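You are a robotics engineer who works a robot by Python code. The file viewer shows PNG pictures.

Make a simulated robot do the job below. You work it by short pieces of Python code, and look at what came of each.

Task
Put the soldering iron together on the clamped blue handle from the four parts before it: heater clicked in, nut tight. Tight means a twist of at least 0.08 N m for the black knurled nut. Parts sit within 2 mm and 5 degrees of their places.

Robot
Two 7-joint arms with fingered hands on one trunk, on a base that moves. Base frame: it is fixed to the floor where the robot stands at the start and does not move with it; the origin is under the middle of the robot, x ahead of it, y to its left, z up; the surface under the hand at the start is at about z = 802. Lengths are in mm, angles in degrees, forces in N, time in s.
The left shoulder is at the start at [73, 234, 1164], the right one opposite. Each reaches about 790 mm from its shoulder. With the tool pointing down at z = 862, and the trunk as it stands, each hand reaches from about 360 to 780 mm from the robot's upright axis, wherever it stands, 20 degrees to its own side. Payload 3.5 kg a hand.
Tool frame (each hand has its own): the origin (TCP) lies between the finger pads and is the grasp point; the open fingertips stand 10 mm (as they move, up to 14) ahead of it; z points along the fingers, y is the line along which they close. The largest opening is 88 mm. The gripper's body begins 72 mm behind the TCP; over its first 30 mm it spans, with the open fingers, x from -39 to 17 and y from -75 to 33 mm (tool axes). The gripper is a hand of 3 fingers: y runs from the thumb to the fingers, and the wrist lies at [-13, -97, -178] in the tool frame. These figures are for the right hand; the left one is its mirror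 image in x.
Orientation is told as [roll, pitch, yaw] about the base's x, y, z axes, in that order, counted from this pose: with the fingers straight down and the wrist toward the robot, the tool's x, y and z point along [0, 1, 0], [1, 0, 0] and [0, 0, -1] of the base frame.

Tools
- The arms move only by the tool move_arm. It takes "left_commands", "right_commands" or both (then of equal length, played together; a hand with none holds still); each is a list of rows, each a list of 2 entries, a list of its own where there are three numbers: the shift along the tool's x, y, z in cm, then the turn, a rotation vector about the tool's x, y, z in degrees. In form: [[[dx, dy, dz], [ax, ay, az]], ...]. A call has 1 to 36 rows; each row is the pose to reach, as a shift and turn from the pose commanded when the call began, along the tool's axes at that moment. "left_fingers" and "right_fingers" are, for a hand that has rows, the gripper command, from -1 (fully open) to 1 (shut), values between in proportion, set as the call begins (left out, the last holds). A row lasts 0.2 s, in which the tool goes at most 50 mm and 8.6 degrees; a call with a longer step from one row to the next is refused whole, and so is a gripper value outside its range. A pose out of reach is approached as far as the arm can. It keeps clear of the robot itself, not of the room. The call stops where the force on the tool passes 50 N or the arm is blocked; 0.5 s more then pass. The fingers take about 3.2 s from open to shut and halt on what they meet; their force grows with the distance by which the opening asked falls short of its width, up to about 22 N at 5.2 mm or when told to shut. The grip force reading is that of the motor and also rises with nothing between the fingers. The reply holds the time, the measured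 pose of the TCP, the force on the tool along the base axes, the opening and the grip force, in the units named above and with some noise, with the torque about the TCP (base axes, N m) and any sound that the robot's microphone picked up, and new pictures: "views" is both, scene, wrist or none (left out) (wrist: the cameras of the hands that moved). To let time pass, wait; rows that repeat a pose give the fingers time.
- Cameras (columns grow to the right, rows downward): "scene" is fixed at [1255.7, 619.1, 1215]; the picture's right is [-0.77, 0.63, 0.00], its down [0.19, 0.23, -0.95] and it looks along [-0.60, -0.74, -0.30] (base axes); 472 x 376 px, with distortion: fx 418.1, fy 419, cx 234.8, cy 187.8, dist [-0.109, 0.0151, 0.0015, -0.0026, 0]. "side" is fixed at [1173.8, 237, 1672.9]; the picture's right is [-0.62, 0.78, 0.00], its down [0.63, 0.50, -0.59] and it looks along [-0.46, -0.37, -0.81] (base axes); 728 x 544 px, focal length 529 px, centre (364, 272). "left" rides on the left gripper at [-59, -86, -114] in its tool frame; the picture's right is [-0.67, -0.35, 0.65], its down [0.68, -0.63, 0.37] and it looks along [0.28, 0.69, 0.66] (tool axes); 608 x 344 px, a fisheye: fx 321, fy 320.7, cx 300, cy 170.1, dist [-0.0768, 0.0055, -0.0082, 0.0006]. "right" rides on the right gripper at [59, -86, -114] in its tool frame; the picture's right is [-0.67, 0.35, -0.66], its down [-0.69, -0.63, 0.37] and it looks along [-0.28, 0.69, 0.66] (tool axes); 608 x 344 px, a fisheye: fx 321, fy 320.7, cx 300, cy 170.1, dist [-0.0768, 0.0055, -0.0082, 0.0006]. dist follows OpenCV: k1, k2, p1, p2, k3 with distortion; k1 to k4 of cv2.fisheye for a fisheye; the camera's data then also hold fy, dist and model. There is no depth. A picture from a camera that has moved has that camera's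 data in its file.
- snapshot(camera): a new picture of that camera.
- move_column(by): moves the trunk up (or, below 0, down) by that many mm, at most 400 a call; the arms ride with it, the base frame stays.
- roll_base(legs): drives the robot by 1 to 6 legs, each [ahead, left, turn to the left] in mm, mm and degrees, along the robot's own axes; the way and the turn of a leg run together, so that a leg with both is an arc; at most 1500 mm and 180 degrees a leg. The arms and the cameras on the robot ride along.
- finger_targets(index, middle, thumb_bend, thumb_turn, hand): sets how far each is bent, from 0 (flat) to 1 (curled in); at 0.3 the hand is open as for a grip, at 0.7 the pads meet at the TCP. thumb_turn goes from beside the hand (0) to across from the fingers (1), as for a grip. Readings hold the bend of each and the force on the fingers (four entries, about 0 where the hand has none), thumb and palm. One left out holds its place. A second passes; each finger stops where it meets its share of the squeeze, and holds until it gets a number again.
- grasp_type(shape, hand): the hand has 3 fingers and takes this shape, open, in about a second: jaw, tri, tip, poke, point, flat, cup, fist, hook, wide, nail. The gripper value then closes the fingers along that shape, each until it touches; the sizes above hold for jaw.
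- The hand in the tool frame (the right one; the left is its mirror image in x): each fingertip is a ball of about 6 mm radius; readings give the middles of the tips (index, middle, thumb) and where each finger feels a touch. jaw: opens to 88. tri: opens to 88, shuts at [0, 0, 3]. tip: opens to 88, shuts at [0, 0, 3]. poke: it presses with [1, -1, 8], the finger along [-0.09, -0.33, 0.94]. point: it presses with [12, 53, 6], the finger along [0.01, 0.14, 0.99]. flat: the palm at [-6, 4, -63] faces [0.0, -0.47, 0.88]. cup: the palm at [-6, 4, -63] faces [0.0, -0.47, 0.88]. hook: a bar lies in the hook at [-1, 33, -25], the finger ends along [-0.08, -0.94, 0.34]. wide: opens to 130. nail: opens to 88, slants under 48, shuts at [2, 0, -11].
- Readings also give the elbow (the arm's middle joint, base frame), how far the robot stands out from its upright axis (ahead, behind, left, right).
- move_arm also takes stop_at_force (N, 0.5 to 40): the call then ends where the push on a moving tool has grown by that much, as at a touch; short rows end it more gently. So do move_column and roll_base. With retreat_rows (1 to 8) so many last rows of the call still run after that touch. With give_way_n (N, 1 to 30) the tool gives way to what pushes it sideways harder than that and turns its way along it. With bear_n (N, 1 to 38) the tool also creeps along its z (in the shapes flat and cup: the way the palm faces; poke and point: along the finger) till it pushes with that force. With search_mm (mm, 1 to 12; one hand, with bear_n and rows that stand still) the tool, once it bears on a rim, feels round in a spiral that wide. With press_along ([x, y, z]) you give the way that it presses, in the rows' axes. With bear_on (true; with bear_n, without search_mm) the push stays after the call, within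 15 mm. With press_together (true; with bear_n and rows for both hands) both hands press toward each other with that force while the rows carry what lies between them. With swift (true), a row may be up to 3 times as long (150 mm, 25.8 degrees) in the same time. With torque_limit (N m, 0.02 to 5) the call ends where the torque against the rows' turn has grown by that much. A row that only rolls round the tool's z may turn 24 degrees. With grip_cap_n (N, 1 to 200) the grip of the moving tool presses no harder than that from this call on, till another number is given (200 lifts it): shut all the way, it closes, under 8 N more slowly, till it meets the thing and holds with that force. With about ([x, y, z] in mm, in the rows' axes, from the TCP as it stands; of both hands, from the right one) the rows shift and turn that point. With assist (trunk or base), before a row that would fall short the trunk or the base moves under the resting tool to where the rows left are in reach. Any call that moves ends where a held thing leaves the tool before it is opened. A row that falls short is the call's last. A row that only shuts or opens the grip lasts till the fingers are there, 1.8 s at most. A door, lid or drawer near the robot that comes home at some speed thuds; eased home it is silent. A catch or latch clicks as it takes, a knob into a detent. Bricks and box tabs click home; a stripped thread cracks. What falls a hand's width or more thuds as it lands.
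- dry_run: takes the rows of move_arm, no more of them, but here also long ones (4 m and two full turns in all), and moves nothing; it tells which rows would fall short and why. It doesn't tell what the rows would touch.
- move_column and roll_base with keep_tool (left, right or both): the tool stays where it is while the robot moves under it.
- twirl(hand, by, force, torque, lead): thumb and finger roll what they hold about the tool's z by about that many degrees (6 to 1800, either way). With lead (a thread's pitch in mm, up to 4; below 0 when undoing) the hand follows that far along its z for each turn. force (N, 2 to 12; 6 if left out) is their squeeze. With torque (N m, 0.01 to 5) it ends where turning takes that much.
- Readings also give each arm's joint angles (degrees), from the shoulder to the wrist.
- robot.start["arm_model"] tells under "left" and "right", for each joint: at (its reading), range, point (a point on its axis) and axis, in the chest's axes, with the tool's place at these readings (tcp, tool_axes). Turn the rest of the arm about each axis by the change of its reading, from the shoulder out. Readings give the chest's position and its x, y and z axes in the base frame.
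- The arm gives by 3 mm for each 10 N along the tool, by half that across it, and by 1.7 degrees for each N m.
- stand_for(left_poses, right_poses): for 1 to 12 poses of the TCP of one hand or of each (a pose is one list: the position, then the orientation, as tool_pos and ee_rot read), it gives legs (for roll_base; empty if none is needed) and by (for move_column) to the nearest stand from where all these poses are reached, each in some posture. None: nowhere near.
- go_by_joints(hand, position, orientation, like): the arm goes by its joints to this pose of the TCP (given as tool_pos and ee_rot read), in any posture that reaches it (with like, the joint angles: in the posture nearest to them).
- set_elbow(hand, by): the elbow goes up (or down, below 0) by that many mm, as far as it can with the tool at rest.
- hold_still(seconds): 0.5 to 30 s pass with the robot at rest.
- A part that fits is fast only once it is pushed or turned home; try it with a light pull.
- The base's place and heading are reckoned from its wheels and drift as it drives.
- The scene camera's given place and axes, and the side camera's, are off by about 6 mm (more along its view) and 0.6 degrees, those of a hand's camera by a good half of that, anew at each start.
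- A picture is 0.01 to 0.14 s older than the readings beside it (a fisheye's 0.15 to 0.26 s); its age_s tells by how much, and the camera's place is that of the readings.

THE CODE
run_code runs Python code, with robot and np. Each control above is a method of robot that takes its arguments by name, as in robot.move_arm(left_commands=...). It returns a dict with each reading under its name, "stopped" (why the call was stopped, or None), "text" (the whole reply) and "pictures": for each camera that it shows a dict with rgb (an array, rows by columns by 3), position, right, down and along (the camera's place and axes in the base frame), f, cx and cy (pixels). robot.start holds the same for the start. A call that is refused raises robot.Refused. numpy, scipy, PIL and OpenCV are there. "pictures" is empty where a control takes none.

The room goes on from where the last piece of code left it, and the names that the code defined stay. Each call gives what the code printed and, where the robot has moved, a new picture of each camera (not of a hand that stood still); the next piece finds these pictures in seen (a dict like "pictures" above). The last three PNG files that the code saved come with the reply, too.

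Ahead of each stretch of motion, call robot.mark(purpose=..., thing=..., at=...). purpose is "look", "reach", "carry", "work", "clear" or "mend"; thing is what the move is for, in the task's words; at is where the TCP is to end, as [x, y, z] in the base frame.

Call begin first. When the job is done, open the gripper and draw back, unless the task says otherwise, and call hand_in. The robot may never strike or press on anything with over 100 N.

Request:
begin()

```text
The code runs in /workdir/runs/start0.
time_s: 0.0
left_tool_pos: [500.6, 194.6, 1177.1]
left_ee_rot: [0.0, -0.1, 0.2]
left_ft_force: [-0.1, 0.2, -0.5]
left_torque: [0.01, -0.02, 0.04]
left_width: 87.7
left_gripper_force: 0.1
left_shape: jaw
left_bend: [0.3, 0.3, 0.3, 0.97]
left_finger forces: [0.0, 0.0, 0.0, 0.0, 0.0, 0.0]
left_fingertips: [[-5.3, 49.2, 1.7], [9.1, 49.5, 2.4], [-0.3, -49.5, 1.3]]
left_joint angles: [93.3, 68.9, -44.8, 110.5, 118.6, -120.6, 100.9]
left_elbow: [284.0, 439.5, 1232.4]
right_tool_pos: [436.6, -182.1, 1142.2]
right_ee_rot: [0.0, 0.1, 0.0]
right_ft_force: [-0.3, -0.7, -0.3]
right_torque: [-0.01, -0.01, 0.0]
right_width: 87.7
right_gripper_force: 0.0
right_shape: jaw
right_bend: [0.3, 0.3, 0.3, 0.97]
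right_finger forces: [0.1, 0.0, 0.1, 0.1, 0.0, 0.0]
right_fingertips: [[5.1, 48.3, 2.1], [-8.6, 49.9, 2.9], [1.2, -50.8, 1.4]]
right_joint angles: [105.8, 80.2, -64.1, 128.8, -128.6, 104.2, -138.3]
right_elbow: [239.0, -458.8, 1278.5]
trunk travel left (down, up): [-228.0, 226.0]
robot x, y, heading: [4.5, -0.4, -0.0]
stands out: [565.0, 253.0, 509.0, 524.0]
chest position: [14.8, 0.2, 1151.1]
chest axes: [[0.9903, 0.0, -0.139], [0.0, 1.0, 0.0], [0.139, 0.0, 0.9903]]
at 0 s; pictures: scene, right, left, side
```

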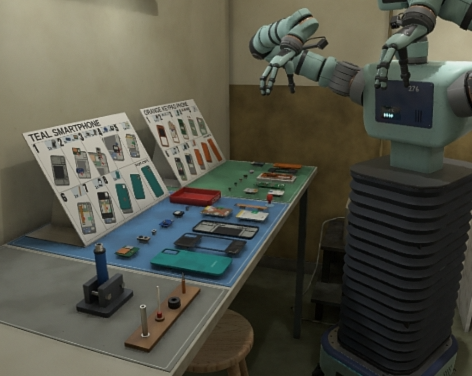

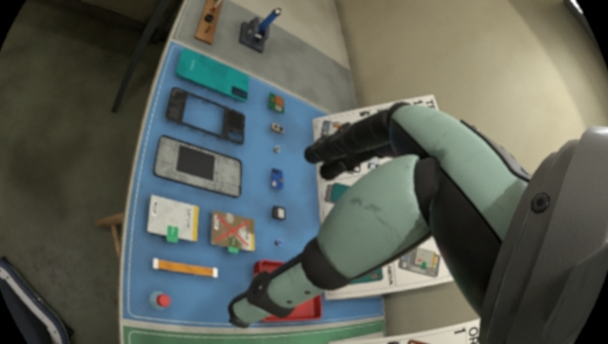

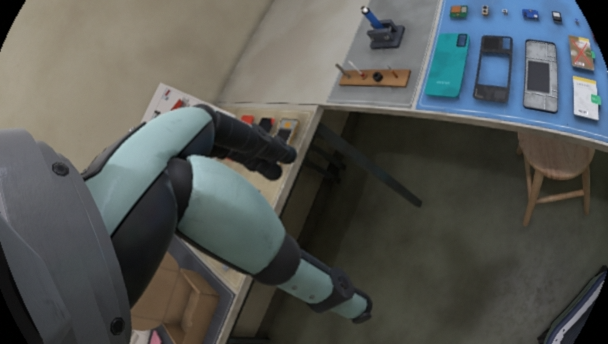

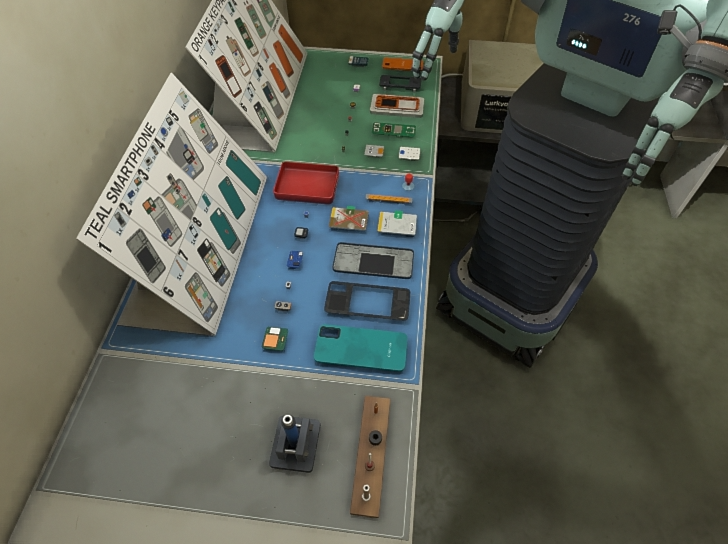

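```python
from PIL import Image
import cv2, json
print(robot.start.keys())
P=robot.start['pictures']
for k,v in P.items():
    print(k,{a:(b if a!='rgb' else b.shape) for a,b in v.items()})
print(robot.start['arm_model'])
def crop(p,box,s,name,interp=cv2.INTER_CUBIC):
    im=p['rgb'] if isinstance(p,dict) else p
    x0,y0,x1,y1=box
    c=cv2.resize(np.ascontiguousarray(im[y0:y1,x0:x1]),None,fx=s,fy=s,interpolation=interp)
    Image.fromarray(np.clip(c,0,255).astype(np.uint8)).save(name)
crop(P['scene'],(60,230,220,360),7,'a.png')
crop(P['side'],(255,385,405,525),7,'b.png')
crop(P['left'],(325,0,425,100),9,'c.png')
```

```text
dict_keys(['stopped', 'text', 'time_s', 'left_tool_pos', 'left_ee_rot', 'left_ft_force', 'left_torque', 'left_width', 'left_gripper_force', 'left_shape', 'left_bend', 'left_finger forces', 'left_fingertips', 'left_joint angles', 'left_elbow', 'right_tool_pos', 'right_ee_rot', 'right_ft_force', 'right_torque', 'right_width', 'right_gripper_force', 'right_shape', 'right_bend', 'right_finger forces', 'right_fingertips', 'right_joint angles', 'right_elbow', 'trunk travel left (down, up)', 'robot x, y, heading', 'stands out', 'chest position', 'chest axes', 'pictures', 'arm_model'])
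scene {'position': array([1255.7,  619.1, 1215. ]), 'right': array([-0.7746,  0.6325,  0.    ]), 'down': array([ 0.1906,  0.2334, -0.9535]), 'along': array([-0.6031, -0.7386, -0.3014]), 'f': 418.1, 'cx': 234.8, 'cy': 187.8, 'fy': 419.0, 'dist': array([-0.109 ,  0.0151,  0.0015, -0.0026,  0.    ]), 'model': 'radial', 'age_s': 0.07, 'rgb': (376, 472, 3)}
right {'position': array([ 350.4, -121.6, 1255.6]), 'right': array([ 0.3496, -0.6708,  0.6541]), 'down': array([-0.6306, -0.6848, -0.3652]), 'along': array([ 0.6928, -0.2848, -0.6624]), 'f': 321.0, 'cx': 300.0, 'cy': 170.1, 'fy': 320.7, 'dist': array([-0.0768,  0.0055, -0.0082,  0.0006]), 'model': 'fisheye', 'age_s': 0.197, 'rgb': (344, 608, 3)}
left {'position': array([ 415.3,  135.9, 1292.3]), 'right': array([-0.347 , -0.6717, -0.6546]), 'down': array([-0.6293,  0.6841, -0.3686]), 'along': array([ 0.6954,  0.2841, -0.6601]), 'f': 321.0, 'cx': 300.0, 'cy': 170.1, 'fy': 320.7, 'dist': array([-0.0768,  0.0055, -0.0082,  0.0006]), 'model': 'fisheye', 'age_s': 0.224, 'rgb': (344, 608, 3)}
side {'position': array([1173.8,  237. , 1672.9]), 'right': array([-0.6226,  0.7826,  0.    ]), 'down': array([ 0.6338,  0.5043, -0.5865]), 'along': array([-0.4589, -0.3651, -0.81  ]), 'f': 529.2, 'cx': 364.0, 'cy': 272.0, 'age_s': 0.098, 'rgb': (544, 728, 3)}
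{'left': {'at': [93.29, 68.92, -44.85, 110.55, 118.62, -120.55, 100.87], 'range': [[-66.0, 170.0], [-23.0, 147.0], [-147.0, 147.0], [2.0, 144.0], [-164.0, 164.0], [-164.0, 164.0], [-172.0, 172.0]], 'point': [[36.4, 173.0, 0.8], [56.2, 234.2, 21.0], [112.0, 301.0, 45.2], [256.9, 438.5, 118.4], [302.6, 373.9, 172.5], [353.4, 207.7, 259.7], [392.3, 207.6, 220.8]], 'axis': [[0.0009, -0.9553, -0.2955], [-0.0604, -0.295, 0.9536], [-0.6176, -0.7395, -0.2679], [0.5986, -0.221, -0.77], [-0.261, 0.855, -0.4482], [-0.9545, 0.1626, -0.25], [-0.7087, 0.0003, 0.7055]], 'slides': [False, False, False, False, False, False, False], 'tcp': [474.4, 194.9, 97.3], 'tool_axes': [[-0.0005, 1.0, -0.001], [0.99, 0.0006, 0.1414], [0.1414, -0.0009, -0.99]]}, 'right': {'at': [105.79, 80.16, -64.13, 128.75, -128.56, 104.22, -138.27], 'range': [[-66.0, 170.0], [-23.0, 147.0], [-147.0, 147.0], [2.0, 144.0], [-164.0, 164.0], [-164.0, 164.0], [-172.0, 172.0]], 'point': [[36.4, -173.0, 0.8], [55.4, -232.9, 25.1], [94.8, -306.5, 59.7], [205.6, -461.4, 154.5], [248.6, -381.4, 185.1], [294.3, -194.5, 212.9], [333.2, -194.4, 174.1]], 'axis': [[-0.0009, -0.9553, 0.2955], [0.2749, -0.2844, -0.9185], [0.4361, -0.8145, 0.3827], [-0.6212, 0.0352, 0.7828], [0.2348, 0.9615, 0.1431], [-0.0534, 0.6465, -0.761], [0.708, 0.0008, -0.7062]], 'slides': [False, False, False, False, False, False, False], 'tcp': [415.2, -181.6, 50.5], 'tool_axes': [[-0.0007, 1.0, 0.0004], [0.9901, 0.0007, 0.1404], [0.1404, 0.0005, -0.9901]]}}
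at 0 s; pictures: a.png, b.png, c.png
```

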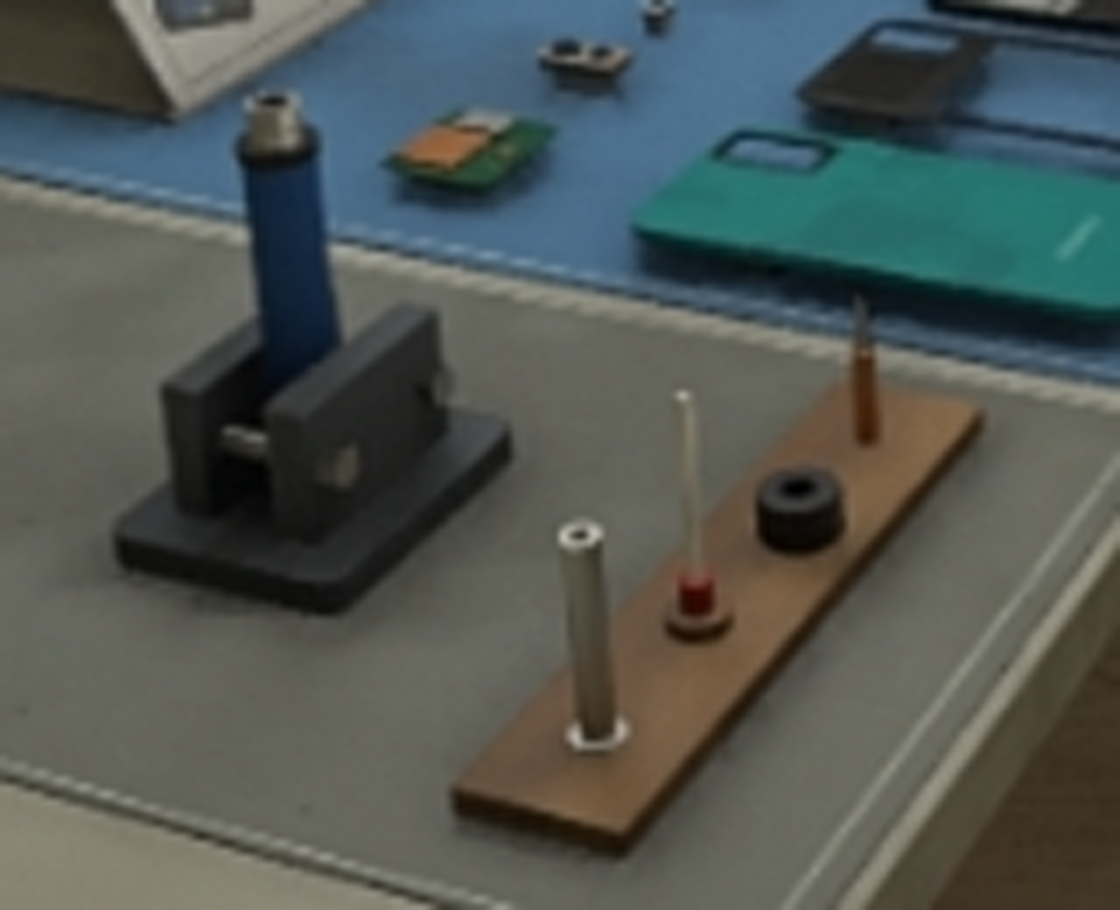

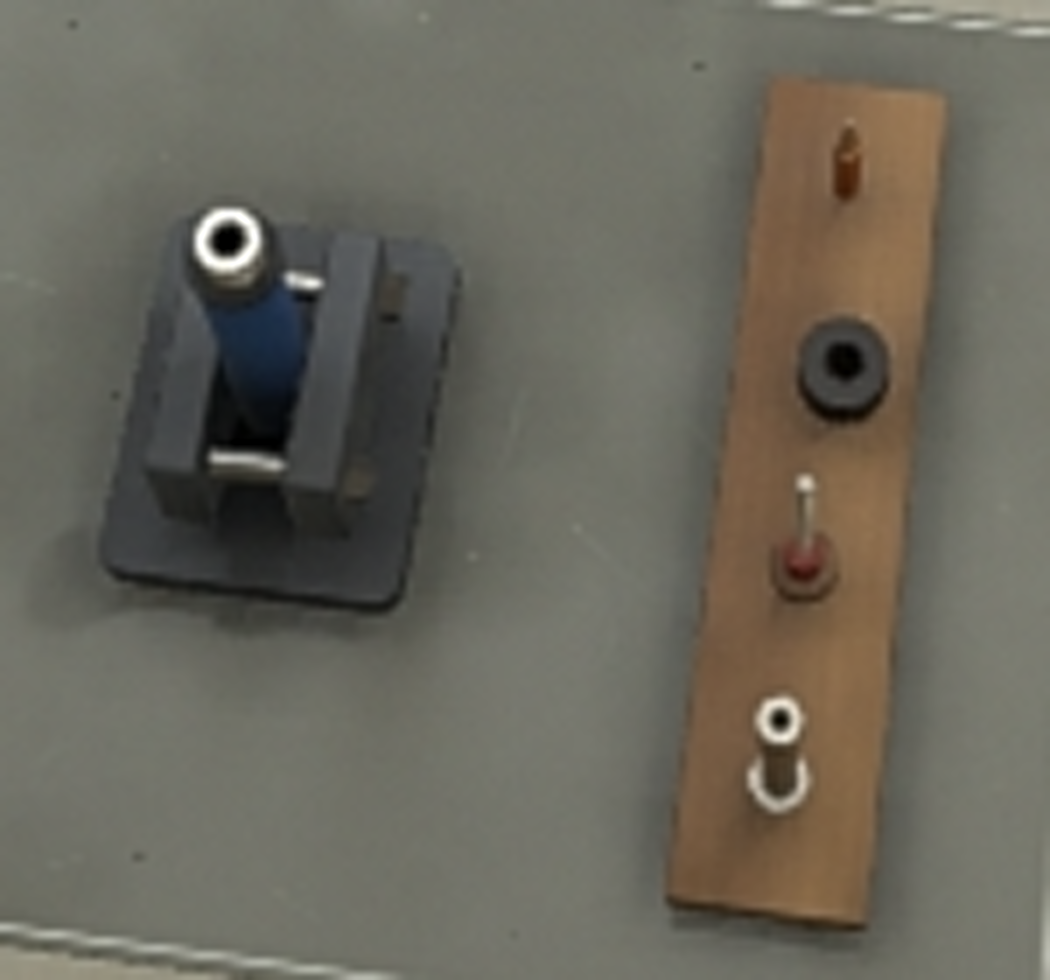

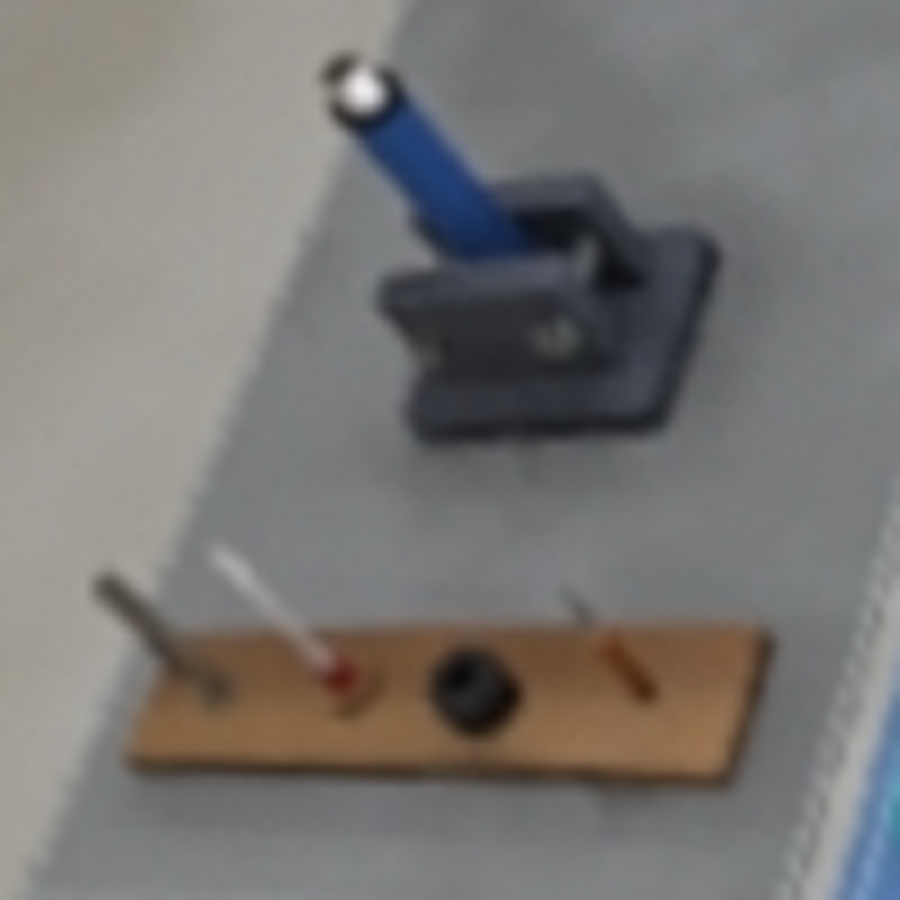

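```python
from scipy.spatial.transform import Rotation as Rot
from scipy.optimize import least_squares
np.set_printoptions(precision=2,suppress=True,linewidth=150)
def camR(p): return np.array([p['right'],p['down'],p['along']],float)
def proj(p,X):
    X=np.atleast_2d(np.array(X,float))
    c=(X-p['position'])@camR(p).T
    fx=p['f'];fy=p.get('fy',fx);m=p.get('model')
    if m=='fisheye':
        r=np.hypot(c[:,0],c[:,1]);th=np.arctan2(r,c[:,2]);k=p['dist']
        td=th*(1+k[0]*th**2+k[1]*th**4+k[2]*th**6+k[3]*th**8)
        x=c[:,0]/np.maximum(r,1e-9)*td;y=c[:,1]/np.maximum(r,1e-9)*td
    else:
        x=c[:,0]/c[:,2];y=c[:,1]/c[:,2]
        if m=='radial':
            k1,k2,p1,p2,k3=p['dist'];r2=x*x+y*y;g=1+k1*r2+k2*r2**2+k3*r2**3
            x,y=x*g+2*p1*x*y+p2*(r2+2*x*x),y*g+p1*(r2+2*y*y)+2*p2*x*y
    return np.stack([p['cx']+fx*x,p['cy']+fy*y],1).squeeze()
def ray(p,uv):
    fx=p['f'];fy=p.get('fy',fx);m=p.get('model')
    K=np.array([[fx,0,p['cx']],[0,fy,p['cy']],[0,0,1.]])
    u=np.array(uv,float).reshape(1,1,2)
    if m=='fisheye': xy=cv2.fisheye.undistortPoints(u,K,np.array(p['dist'],float)).ravel()
    elif m=='radial': xy=cv2.undistortPoints(u,K,np.array(p['dist'],float)).ravel()
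    else: xy=np.array([(uv[0]-p['cx'])/fx,(uv[1]-p['cy'])/fy])
    d=np.array([xy[0],xy[1],1])@camR(p)
    return d/np.linalg.norm(d)
def onz(p,uv,z):
    d=ray(p,uv);return p['position']+d*(z-p['position'][2])/d[2]
def tri(obs):
    A=np.zeros((3,3));b=np.zeros(3)
    for p,uv in obs:
        d=ray(p,uv);M=np.eye(3)-np.outer(d,d);A+=M;b+=M@p['position']
    X=np.linalg.solve(A,b)
    return X,[np.round(proj(p,X)-np.array(uv),1) for p,uv in obs]
def uc(box,s,xy): return np.array([box[0]+(xy[0]+.5)/s-.5,box[1]+(xy[1]+.5)/s-.5])
def avg(cam,n=8):
    ps=[robot.snapshot(camera=cam)['pictures'][cam] for i in range(n)]
    p=dict(ps[-1]);p['rgb']=np.mean([q['rgb'].astype(np.float32) for q in ps],0)
    for k in ['position','right','down','along']: p[k]=np.mean([q[k] for q in ps],0)
    return p
A=lambda xy:uc((60,230),7,xy);B=lambda xy:uc((255,385),7,xy);C=lambda xy:uc((325,0),9,xy)
pts={'handle_top':[(272,102),(228,238),(347,72)],
'sleeve_top':[(580,535),(779,719),(105,585)],
'sleeve_base':[(597,735),(779,779),(215,688)],
'heater_top':[(684,397),(806,484),(217,550)],
'plug_top':[(696,580),(803,556),(333,668)],
'nut_top':[(799,487),(843,361),(466,683)],
'tip_top':[(859,295),(850,122),(565,590)],
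'tip_base':[(868,440),(846,190),(648,692)],
'c1':[(453,792),(669,897),(178,632)],
'c2':[(625,832),(866,918),(127,757)],
'c3':[(983,405),(946,95),(730,772)],
}
for k,v in pts.items():
    o=[(P['scene'],A(v[0])),(P['side'],B(v[1])),(P['left'],C(v[2]))]
    print(k,*tri(o[:2]),'|',*tri(o))
r=robot.snapshot(camera='side');print(r['text'])
```

```text
handle_top [1024.78  -29.93  909.33] [array([ 1.5, -0.3]), array([-1.5,  1. ])] | [1027.56  -26.95  916.71] [array([ 0.2, -3.3]), array([-1.9,  1.9]), array([0.9, 2.1])]
sleeve_top [1018.89  113.91  858.41] [array([ 2. , -0.6]), array([-1.8,  1.3])] | [1021.32  115.18  864.23] [array([ 0.7, -3. ]), array([-2.1,  2.2]), array([0.4, 1.7])]
sleeve_base [1018.98  113.96  806.7 ] [array([ 2.1, -0.6]), array([-1.8,  1.3])] | [1021.98  115.31  814.06] [array([ 0.4, -3.4]), array([-2.3,  2.3]), array([0.4, 2.1])]
heater_top [979.07  89.6  866.39] [array([ 1.9, -0.6]), array([-1.8,  1.2])] | [982.52  91.42 873.74] [array([ 0.3, -3.5]), array([-2.3,  2.3]), array([0.6, 2.3])]
plug_top [980.06  90.33 818.1 ] [array([ 1.8, -0.5]), array([-1.6,  1.1])] | [982.49  91.08 823.39] [array([ 0.5, -2.5]), array([-2.2,  1.6]), array([0.2, 1.8])]
nut_top [939.31  69.87 817.05] [array([ 1.8, -0.5]), array([-1.7,  1.1])] | [942.47  71.72 823.23] [array([ 0.6, -2.6]), array([-1.9,  2. ]), array([0.4, 1.7])]
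tip_top [902.13  41.95 845.76] [array([ 1.9, -0.6]), array([-1.9,  1.1])] | [906.09  44.11 852.76] [array([ 0.6, -2.9]), array([-2.3,  2.1]), array([0.5, 2.2])]
tip_base [901.76  41.82 802.52] [array([ 1.7, -0.5]), array([-1.7,  1. ])] | [906.31  44.25 810.78] [array([ 0.2, -3.1]), array([-2.1,  2.1]), array([0.5, 2.4])]
c1 [1052.36  110.2   804.84] [array([ 2. , -0.6]), array([-1.7,  1.3])] | [1054.74  110.68  811.35] [array([ 0.3, -3.4]), array([-2.5,  1.9]), array([0.2, 2.2])]
c2 [1029.49  146.24  805.94] [array([ 2.2, -0.7]), array([-1.9,  1.4])] | [1031.91  146.27  811.81] [array([ 0.5, -3.3]), array([-2.8,  1.9]), array([0.1, 2.2])]
c3 [867.43  45.96 802.25] [array([ 1.9, -0.6]), array([-1.9,  1.1])] | [871.42  47.39 808.9 ] [array([ 0.5, -2.7]), array([-2.5,  1.8]), array([0.2, 2.4])]
taken
at 0 s; pictures: none, as the robot has not moved
```

```python
S0=avg('side');C0=avg('scene');L0=avg('left');R0=avg('right')
def ortho(p,z,xr=(-400,1500),yr=(-1000,1000),s=0.45):
    xs=np.arange(xr[1],xr[0],-1/s);ys=np.arange(yr[1],yr[0],-1/s)
    X,Y=np.meshgrid(xs,ys,indexing='ij')
    W=np.stack([X.ravel(),Y.ravel(),np.full(X.size,z)],1)
    uv=proj(p,W);c=(W-p['position'])@camR(p).T
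    uv[np.arctan2(np.hypot(c[:,0],c[:,1]),c[:,2])>(1.25 if p.get('model')=='fisheye' else 0.8)]=-10
    im=cv2.remap(p['rgb'].astype(np.uint8),uv[:,0].reshape(X.shape).astype(np.float32),uv[:,1].reshape(X.shape).astype(np.float32),cv2.INTER_LINEAR)
    for x in range(xr[0],xr[1],200):
        r=int((xr[1]-x)*s);cv2.line(im,(0,r),(im.shape[1],r),(255,255,0),1);cv2.putText(im,str(x),(2,r-2),0,.4,(255,255,255))
    for y in range(yr[0],yr[1],200):
        c=int((yr[1]-y)*s);cv2.line(im,(c,0),(c,im.shape[0]),(255,255,0),1);cv2.putText(im,str(y),(c+2,12),0,.4,(255,255,255))
    return im
Image.fromarray(ortho(L0,802)).save('a.png')
Image.fromarray(ortho(S0,802)).save('b.png')
Image.fromarray(np.clip(ortho(L0,0).astype(float)*1.6,0,255).astype(np.uint8)).save('c.png')
for uv in [(441,57),(420,385),(412,540)]: print(onz(S0,uv,800))
for uv in [(325,107),(420,110),(600,148),(245,280)]: print(onz(L0,uv,800))
for uv in [(527,224),(588,213),(420,205)]: print(onz(L0,uv,0))
```

```text
[ -58.3  -459.39  800.  ]
[810.31  74.04 800.  ]
[1020.51  206.46  800.  ]
[1027.84  208.16  800.  ]
[810.85  63.31 800.  ]
[ 475.4  -125.34  800.  ]
[801.   614.58 800.  ]
[641.61 -43.55   0.  ]
[ 448.1 -286.3    0. ]
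[1063.65  263.85    0.  ]
at 0 s; pictures: a.png, b.png, c.png
```

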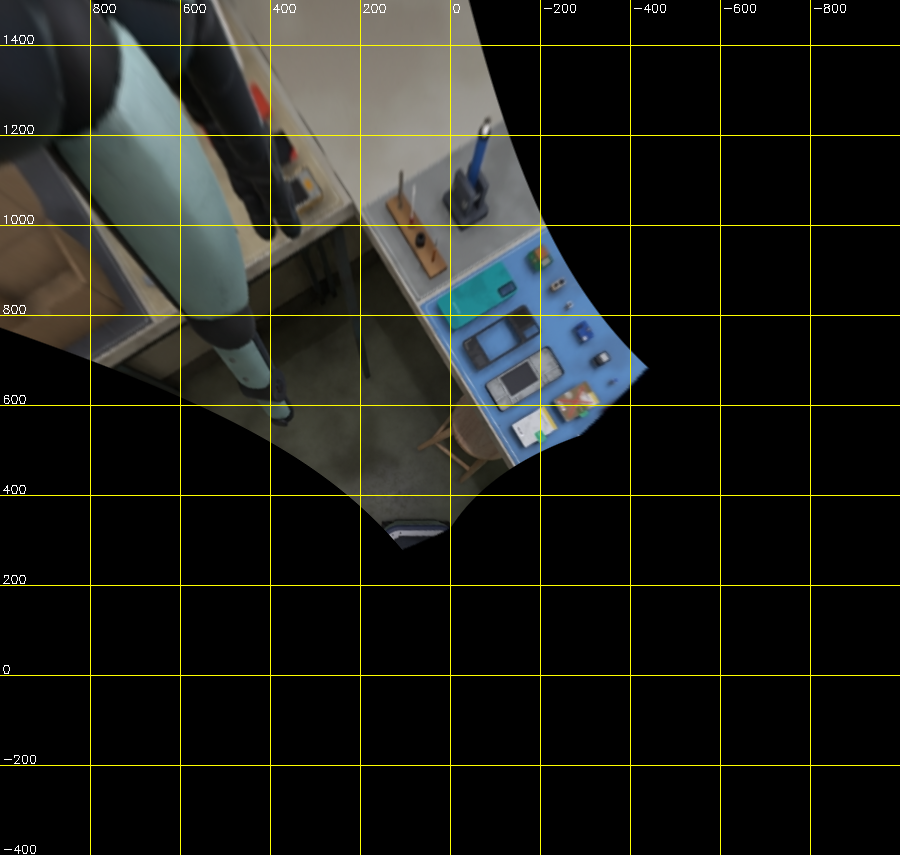

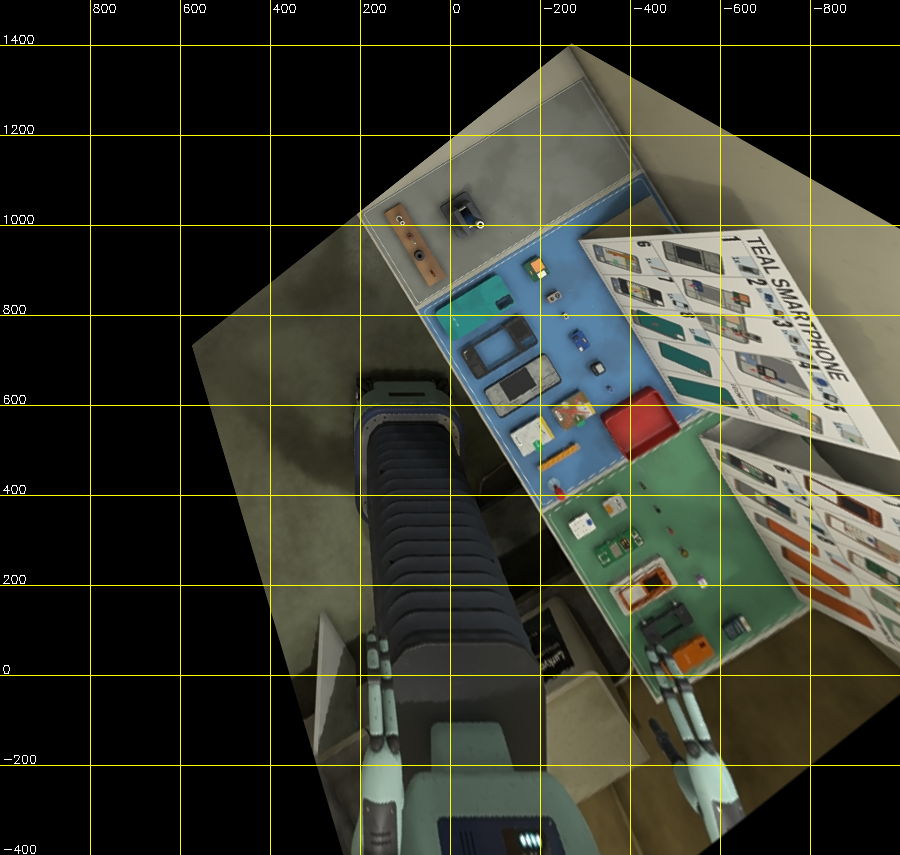

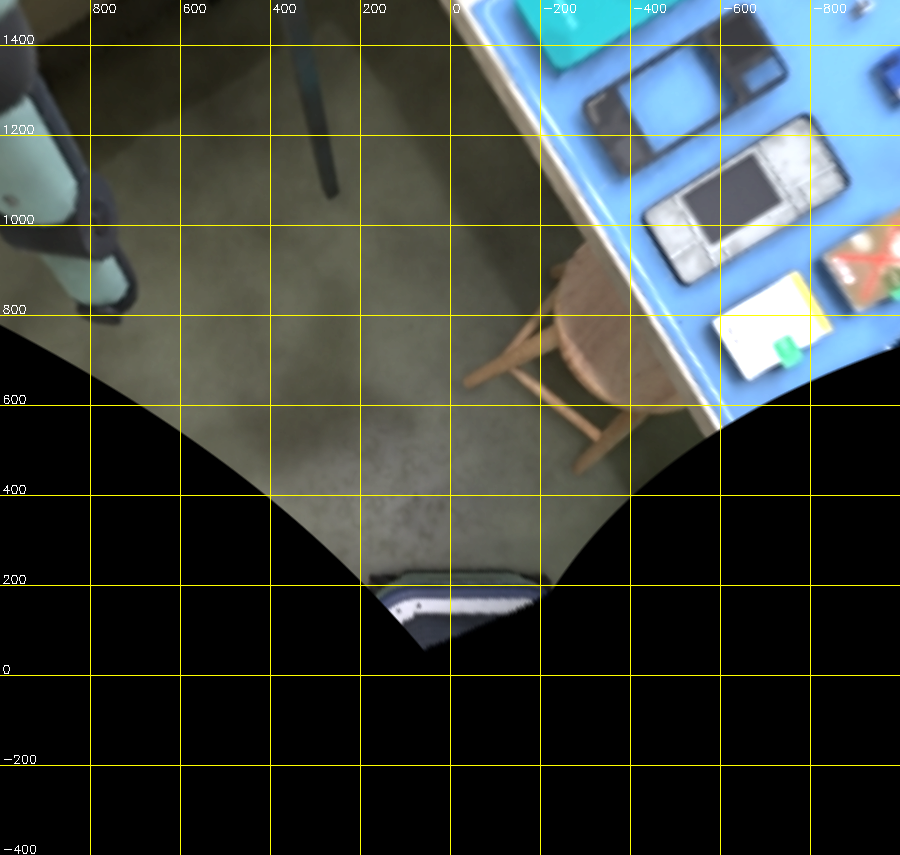

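```python
im=np.clip(ortho(S0,0,xr=(-600,1300),yr=(-800,1200)).astype(float)*1.6,0,255).astype(np.uint8)
U=np.array([np.cos(np.radians(31.6)),np.sin(np.radians(31.6)),0]);N=np.array([U[1],-U[0],0])
goal=590*U+0*N;th=np.radians(-58.4)
def V(t): return np.array([[np.sin(t)/t,-(1-np.cos(t))/t],[(1-np.cos(t))/t,np.sin(t)/t]])
al=np.linalg.solve(V(th),goal[:2]);print(goal,al)
for f in np.linspace(0.01,1,6):
    c=V(th*f)@al*f;t=th*f;Rm=np.array([[np.cos(t),-np.sin(t)],[np.sin(t),np.cos(t)]])
    q=np.array([c+Rm@np.array(k) for k in [(253,230),(253,-230),(-253,-230),(-253,230)]])
    cv2.polylines(im,[np.int32(np.stack([(1200-q[:,1])*.45,(1300-q[:,0])*.45],1))],True,(255,0,0))
Image.fromarray(im).save('a.png')
crop(L0,(0,0,608,344),2,'b.png')
poses=[[1027,-27,905,0,0,-58],[1027,-27,1040,0,0,-58],[1021,115,850,0,0,-58],[905,44,825,0,0,-58],[942,71,815,0,0,-58]]
print(robot.stand_for(left_poses=poses)['text'])
```

```text
[502.52 309.15   0.  ] [300.69 538.01]
legs: [[375.0, 75.0, 0.0], [0.0, 0.0, -30.0]]
by: 0.0
at 0 s; pictures: scene, side, a.png, b.png
```

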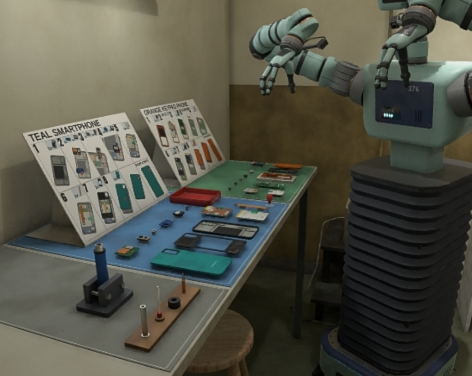

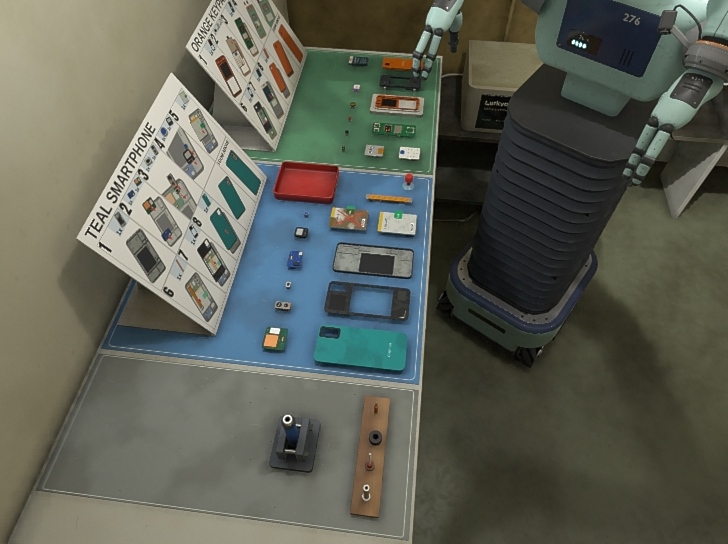

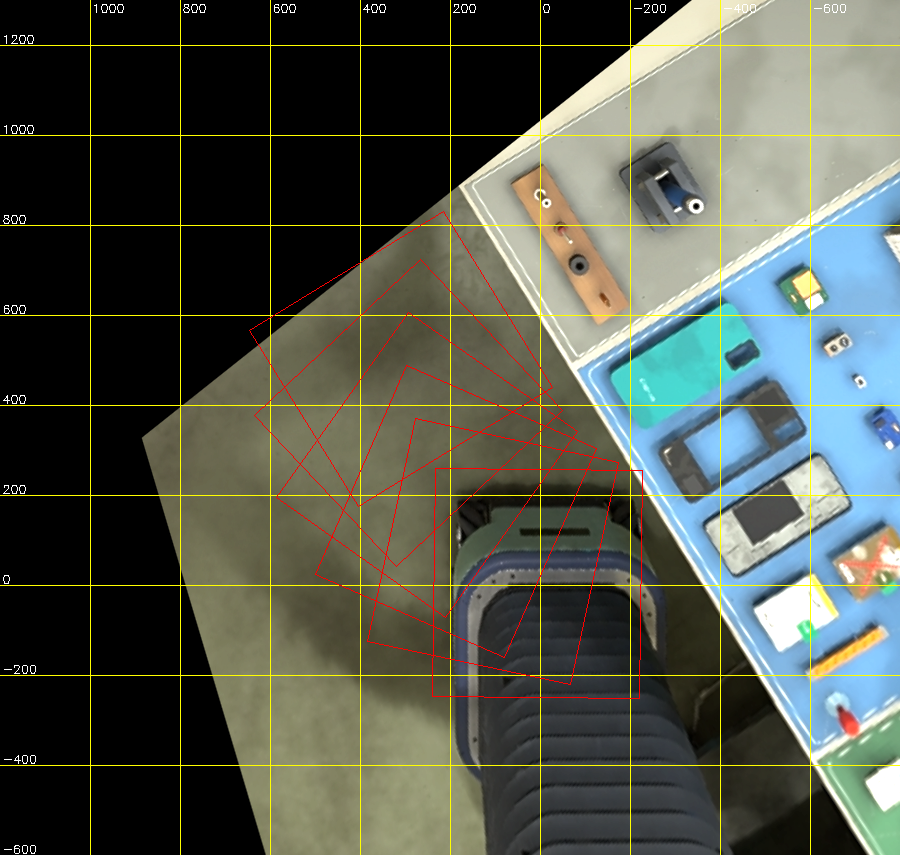

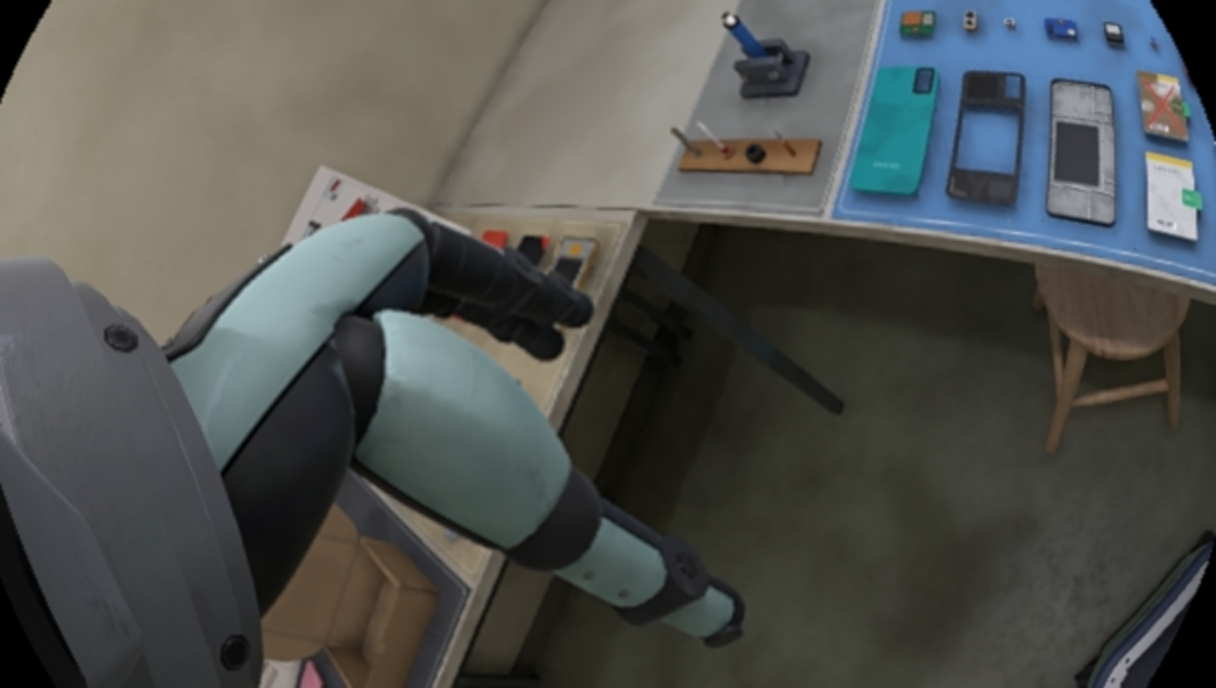

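```python
R0T=np.array([[0,1,0],[1,0,0],[0,0,-1.]]).T
def Rof(rpy): return Rot.from_euler('xyz',rpy,degrees=True).as_matrix()@R0T
def pose(r,h='left'): return np.array(r[h+'_tool_pos'],float),Rof(r[h+'_ee_rot'])
robot.mark(purpose='reach',thing='heater',at=[935,-15,1177])
r=robot.roll_base(legs=[[300,538,-58.4]])
print(r['text'])
```

```text
time_s: 3.9
left_tool_pos: [925.7, -19.0, 1178.2]
left_ee_rot: [0.0, 0.2, -58.1]
left_ft_force: [0.1, 1.1, -0.1]
left_torque: [-0.01, -0.02, 0.01]
left_width: 87.7
left_gripper_force: 0.0
left_shape: jaw
left_bend: [0.3, 0.3, 0.3, 0.97]
left_finger forces: [0.0, 0.0, 0.1, 0.0, 0.0, 0.0]
left_fingertips: [[-5.3, 49.2, 1.7], [9.1, 49.5, 2.4], [-0.3, -49.5, 1.3]]
left_joint angles: [93.3, 68.9, -44.9, 110.5, 118.7, -120.5, 100.8]
left_elbow: [1016.8, 294.5, 1232.8]
right_tool_pos: [572.8, -159.8, 1140.6]
right_ee_rot: [0.1, 0.2, -58.1]
right_ft_force: [0.3, 0.1, -0.8]
right_torque: [0.0, 0.01, 0.0]
right_width: 87.9
right_gripper_force: 0.2
right_shape: jaw
right_bend: [0.3, 0.3, 0.3, 0.97]
right_finger forces: [0.0, 0.1, 0.0, 0.0, 0.0, 0.1]
right_fingertips: [[5.1, 48.3, 2.1], [-8.6, 49.9, 2.9], [1.2, -50.8, 1.4]]
right_joint angles: [105.8, 80.1, -64.1, 128.7, -128.5, 104.3, -138.3]
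right_elbow: [231.2, -141.4, 1274.4]
trunk travel left (down, up): [-228.0, 226.0]
robot x, y, heading: [495.0, 305.3, -58.2]
stands out: [566.0, 253.0, 510.0, 523.0]
chest position: [503.7, 292.4, 1150.9]
chest axes: [[0.5221, -0.8413, -0.1397], [0.8496, 0.5274, -0.0006], [0.0741, -0.1184, 0.9902]]
cut short: leg 1
at 4 s; pictures: scene, right, left, side
```

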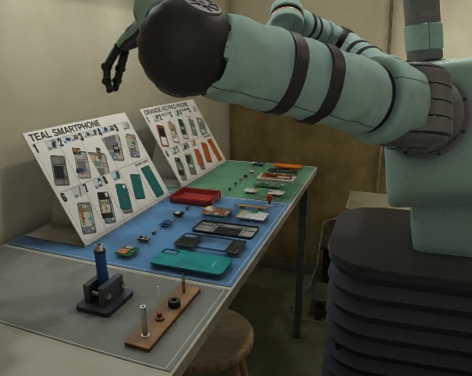

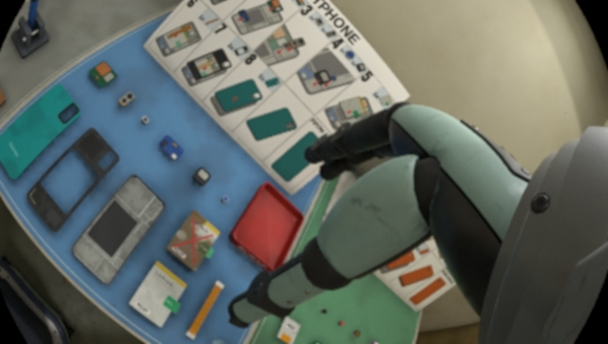

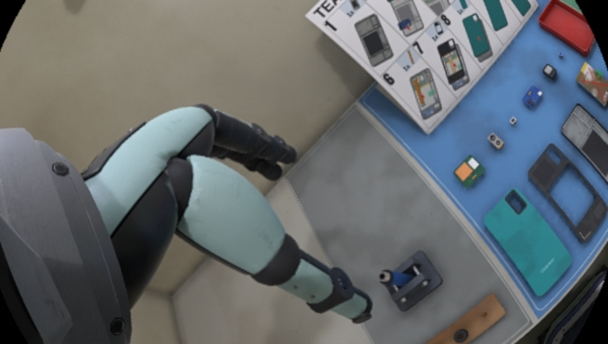

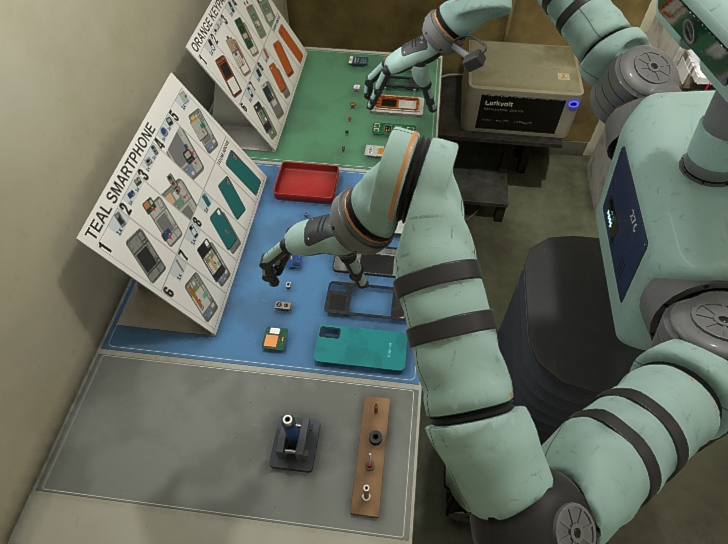

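```python
print(r['stopped'])
L1=avg('left');last=r
crop(L1,(360,235,520,344),7,'a.png')
print(onz(L1,(383,273),914),onz(L1,(460,335),820))
def rows_path(p0,Rc,way,Rg=None,vmax=45,amax=8,nmin=2):
    """smooth path through waypoints (base frame) -> rows"""
    pts=np.array([p0]+[np.array(w,float) for w in way])
    seg=np.linalg.norm(np.diff(pts,axis=0),axis=1);cum=np.r_[0,np.cumsum(seg)];L=cum[-1]
    rv=np.zeros(3) if Rg is None else Rot.from_matrix(Rc.T@Rg).as_rotvec(degrees=True)
    n=max(nmin,int(np.ceil(1.3*L/vmax)),int(np.ceil(1.3*np.linalg.norm(rv)/amax)))
    t=np.arange(1,n+1)/n;s=0.45*t+0.55*(3*t**2-2*t**3)
    rows=[]
    for f in s:
        q=np.array([np.interp(f*L,cum,pts[:,i]) for i in range(3)]) if L>1e-9 else p0
        rows.append([(Rc.T@(q-p0)/10).tolist(),(rv*f).tolist()])
    return rows
p0,Rc=pose(last)
H=np.array([1026,-28,913.]);
for yaw in [-58,-40,-75]:
    way=[[981,90,900],[981,90,825],[981,90,1000],[1026,-28,1030],[1026,-28,905],[1026,-28,1000],[904,43,900],[904,43,815],[904,43,900],[1020,114,900],[1020,114,830]]
    rv=Rot.from_matrix(Rc.T@Rof([0,0,yaw])).as_rotvec(degrees=True)
    print(yaw,robot.dry_run(left_commands=[[(Rc.T@(np.array(w)-p0)/10).tolist(),rv.tolist()] for w in way])['text'])
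crop(C0,(125,265,205,350),13,'b.png',cv2.INTER_LANCZOS4)
crop(C0,(80,235,125,285),20,'c.png',cv2.INTER_LANCZOS4)
```

```text
None
[1018.39  -33.19  914.  ] [931.8  66.6 820. ]
-58 every row is in reach
left fingertips at the last pose, as now bent (base frame): [[1041.0, 71.0, 830.0], [1053.0, 77.0, 829.0], [993.0, 157.0, 831.0]]
-40 every row is in reach
left fingertips at the last pose, as now bent (base frame): [[1053.0, 80.0, 830.0], [1063.0, 90.0, 829.0], [981.0, 147.0, 831.0]]
-75 every row is in reach
left fingertips at the last pose, as now bent (base frame): [[1027.0, 66.0, 830.0], [1041.0, 69.0, 829.0], [1006.0, 163.0, 831.0]]
at 4 s; pictures: scene, side, a.png, b.png, c.png
```

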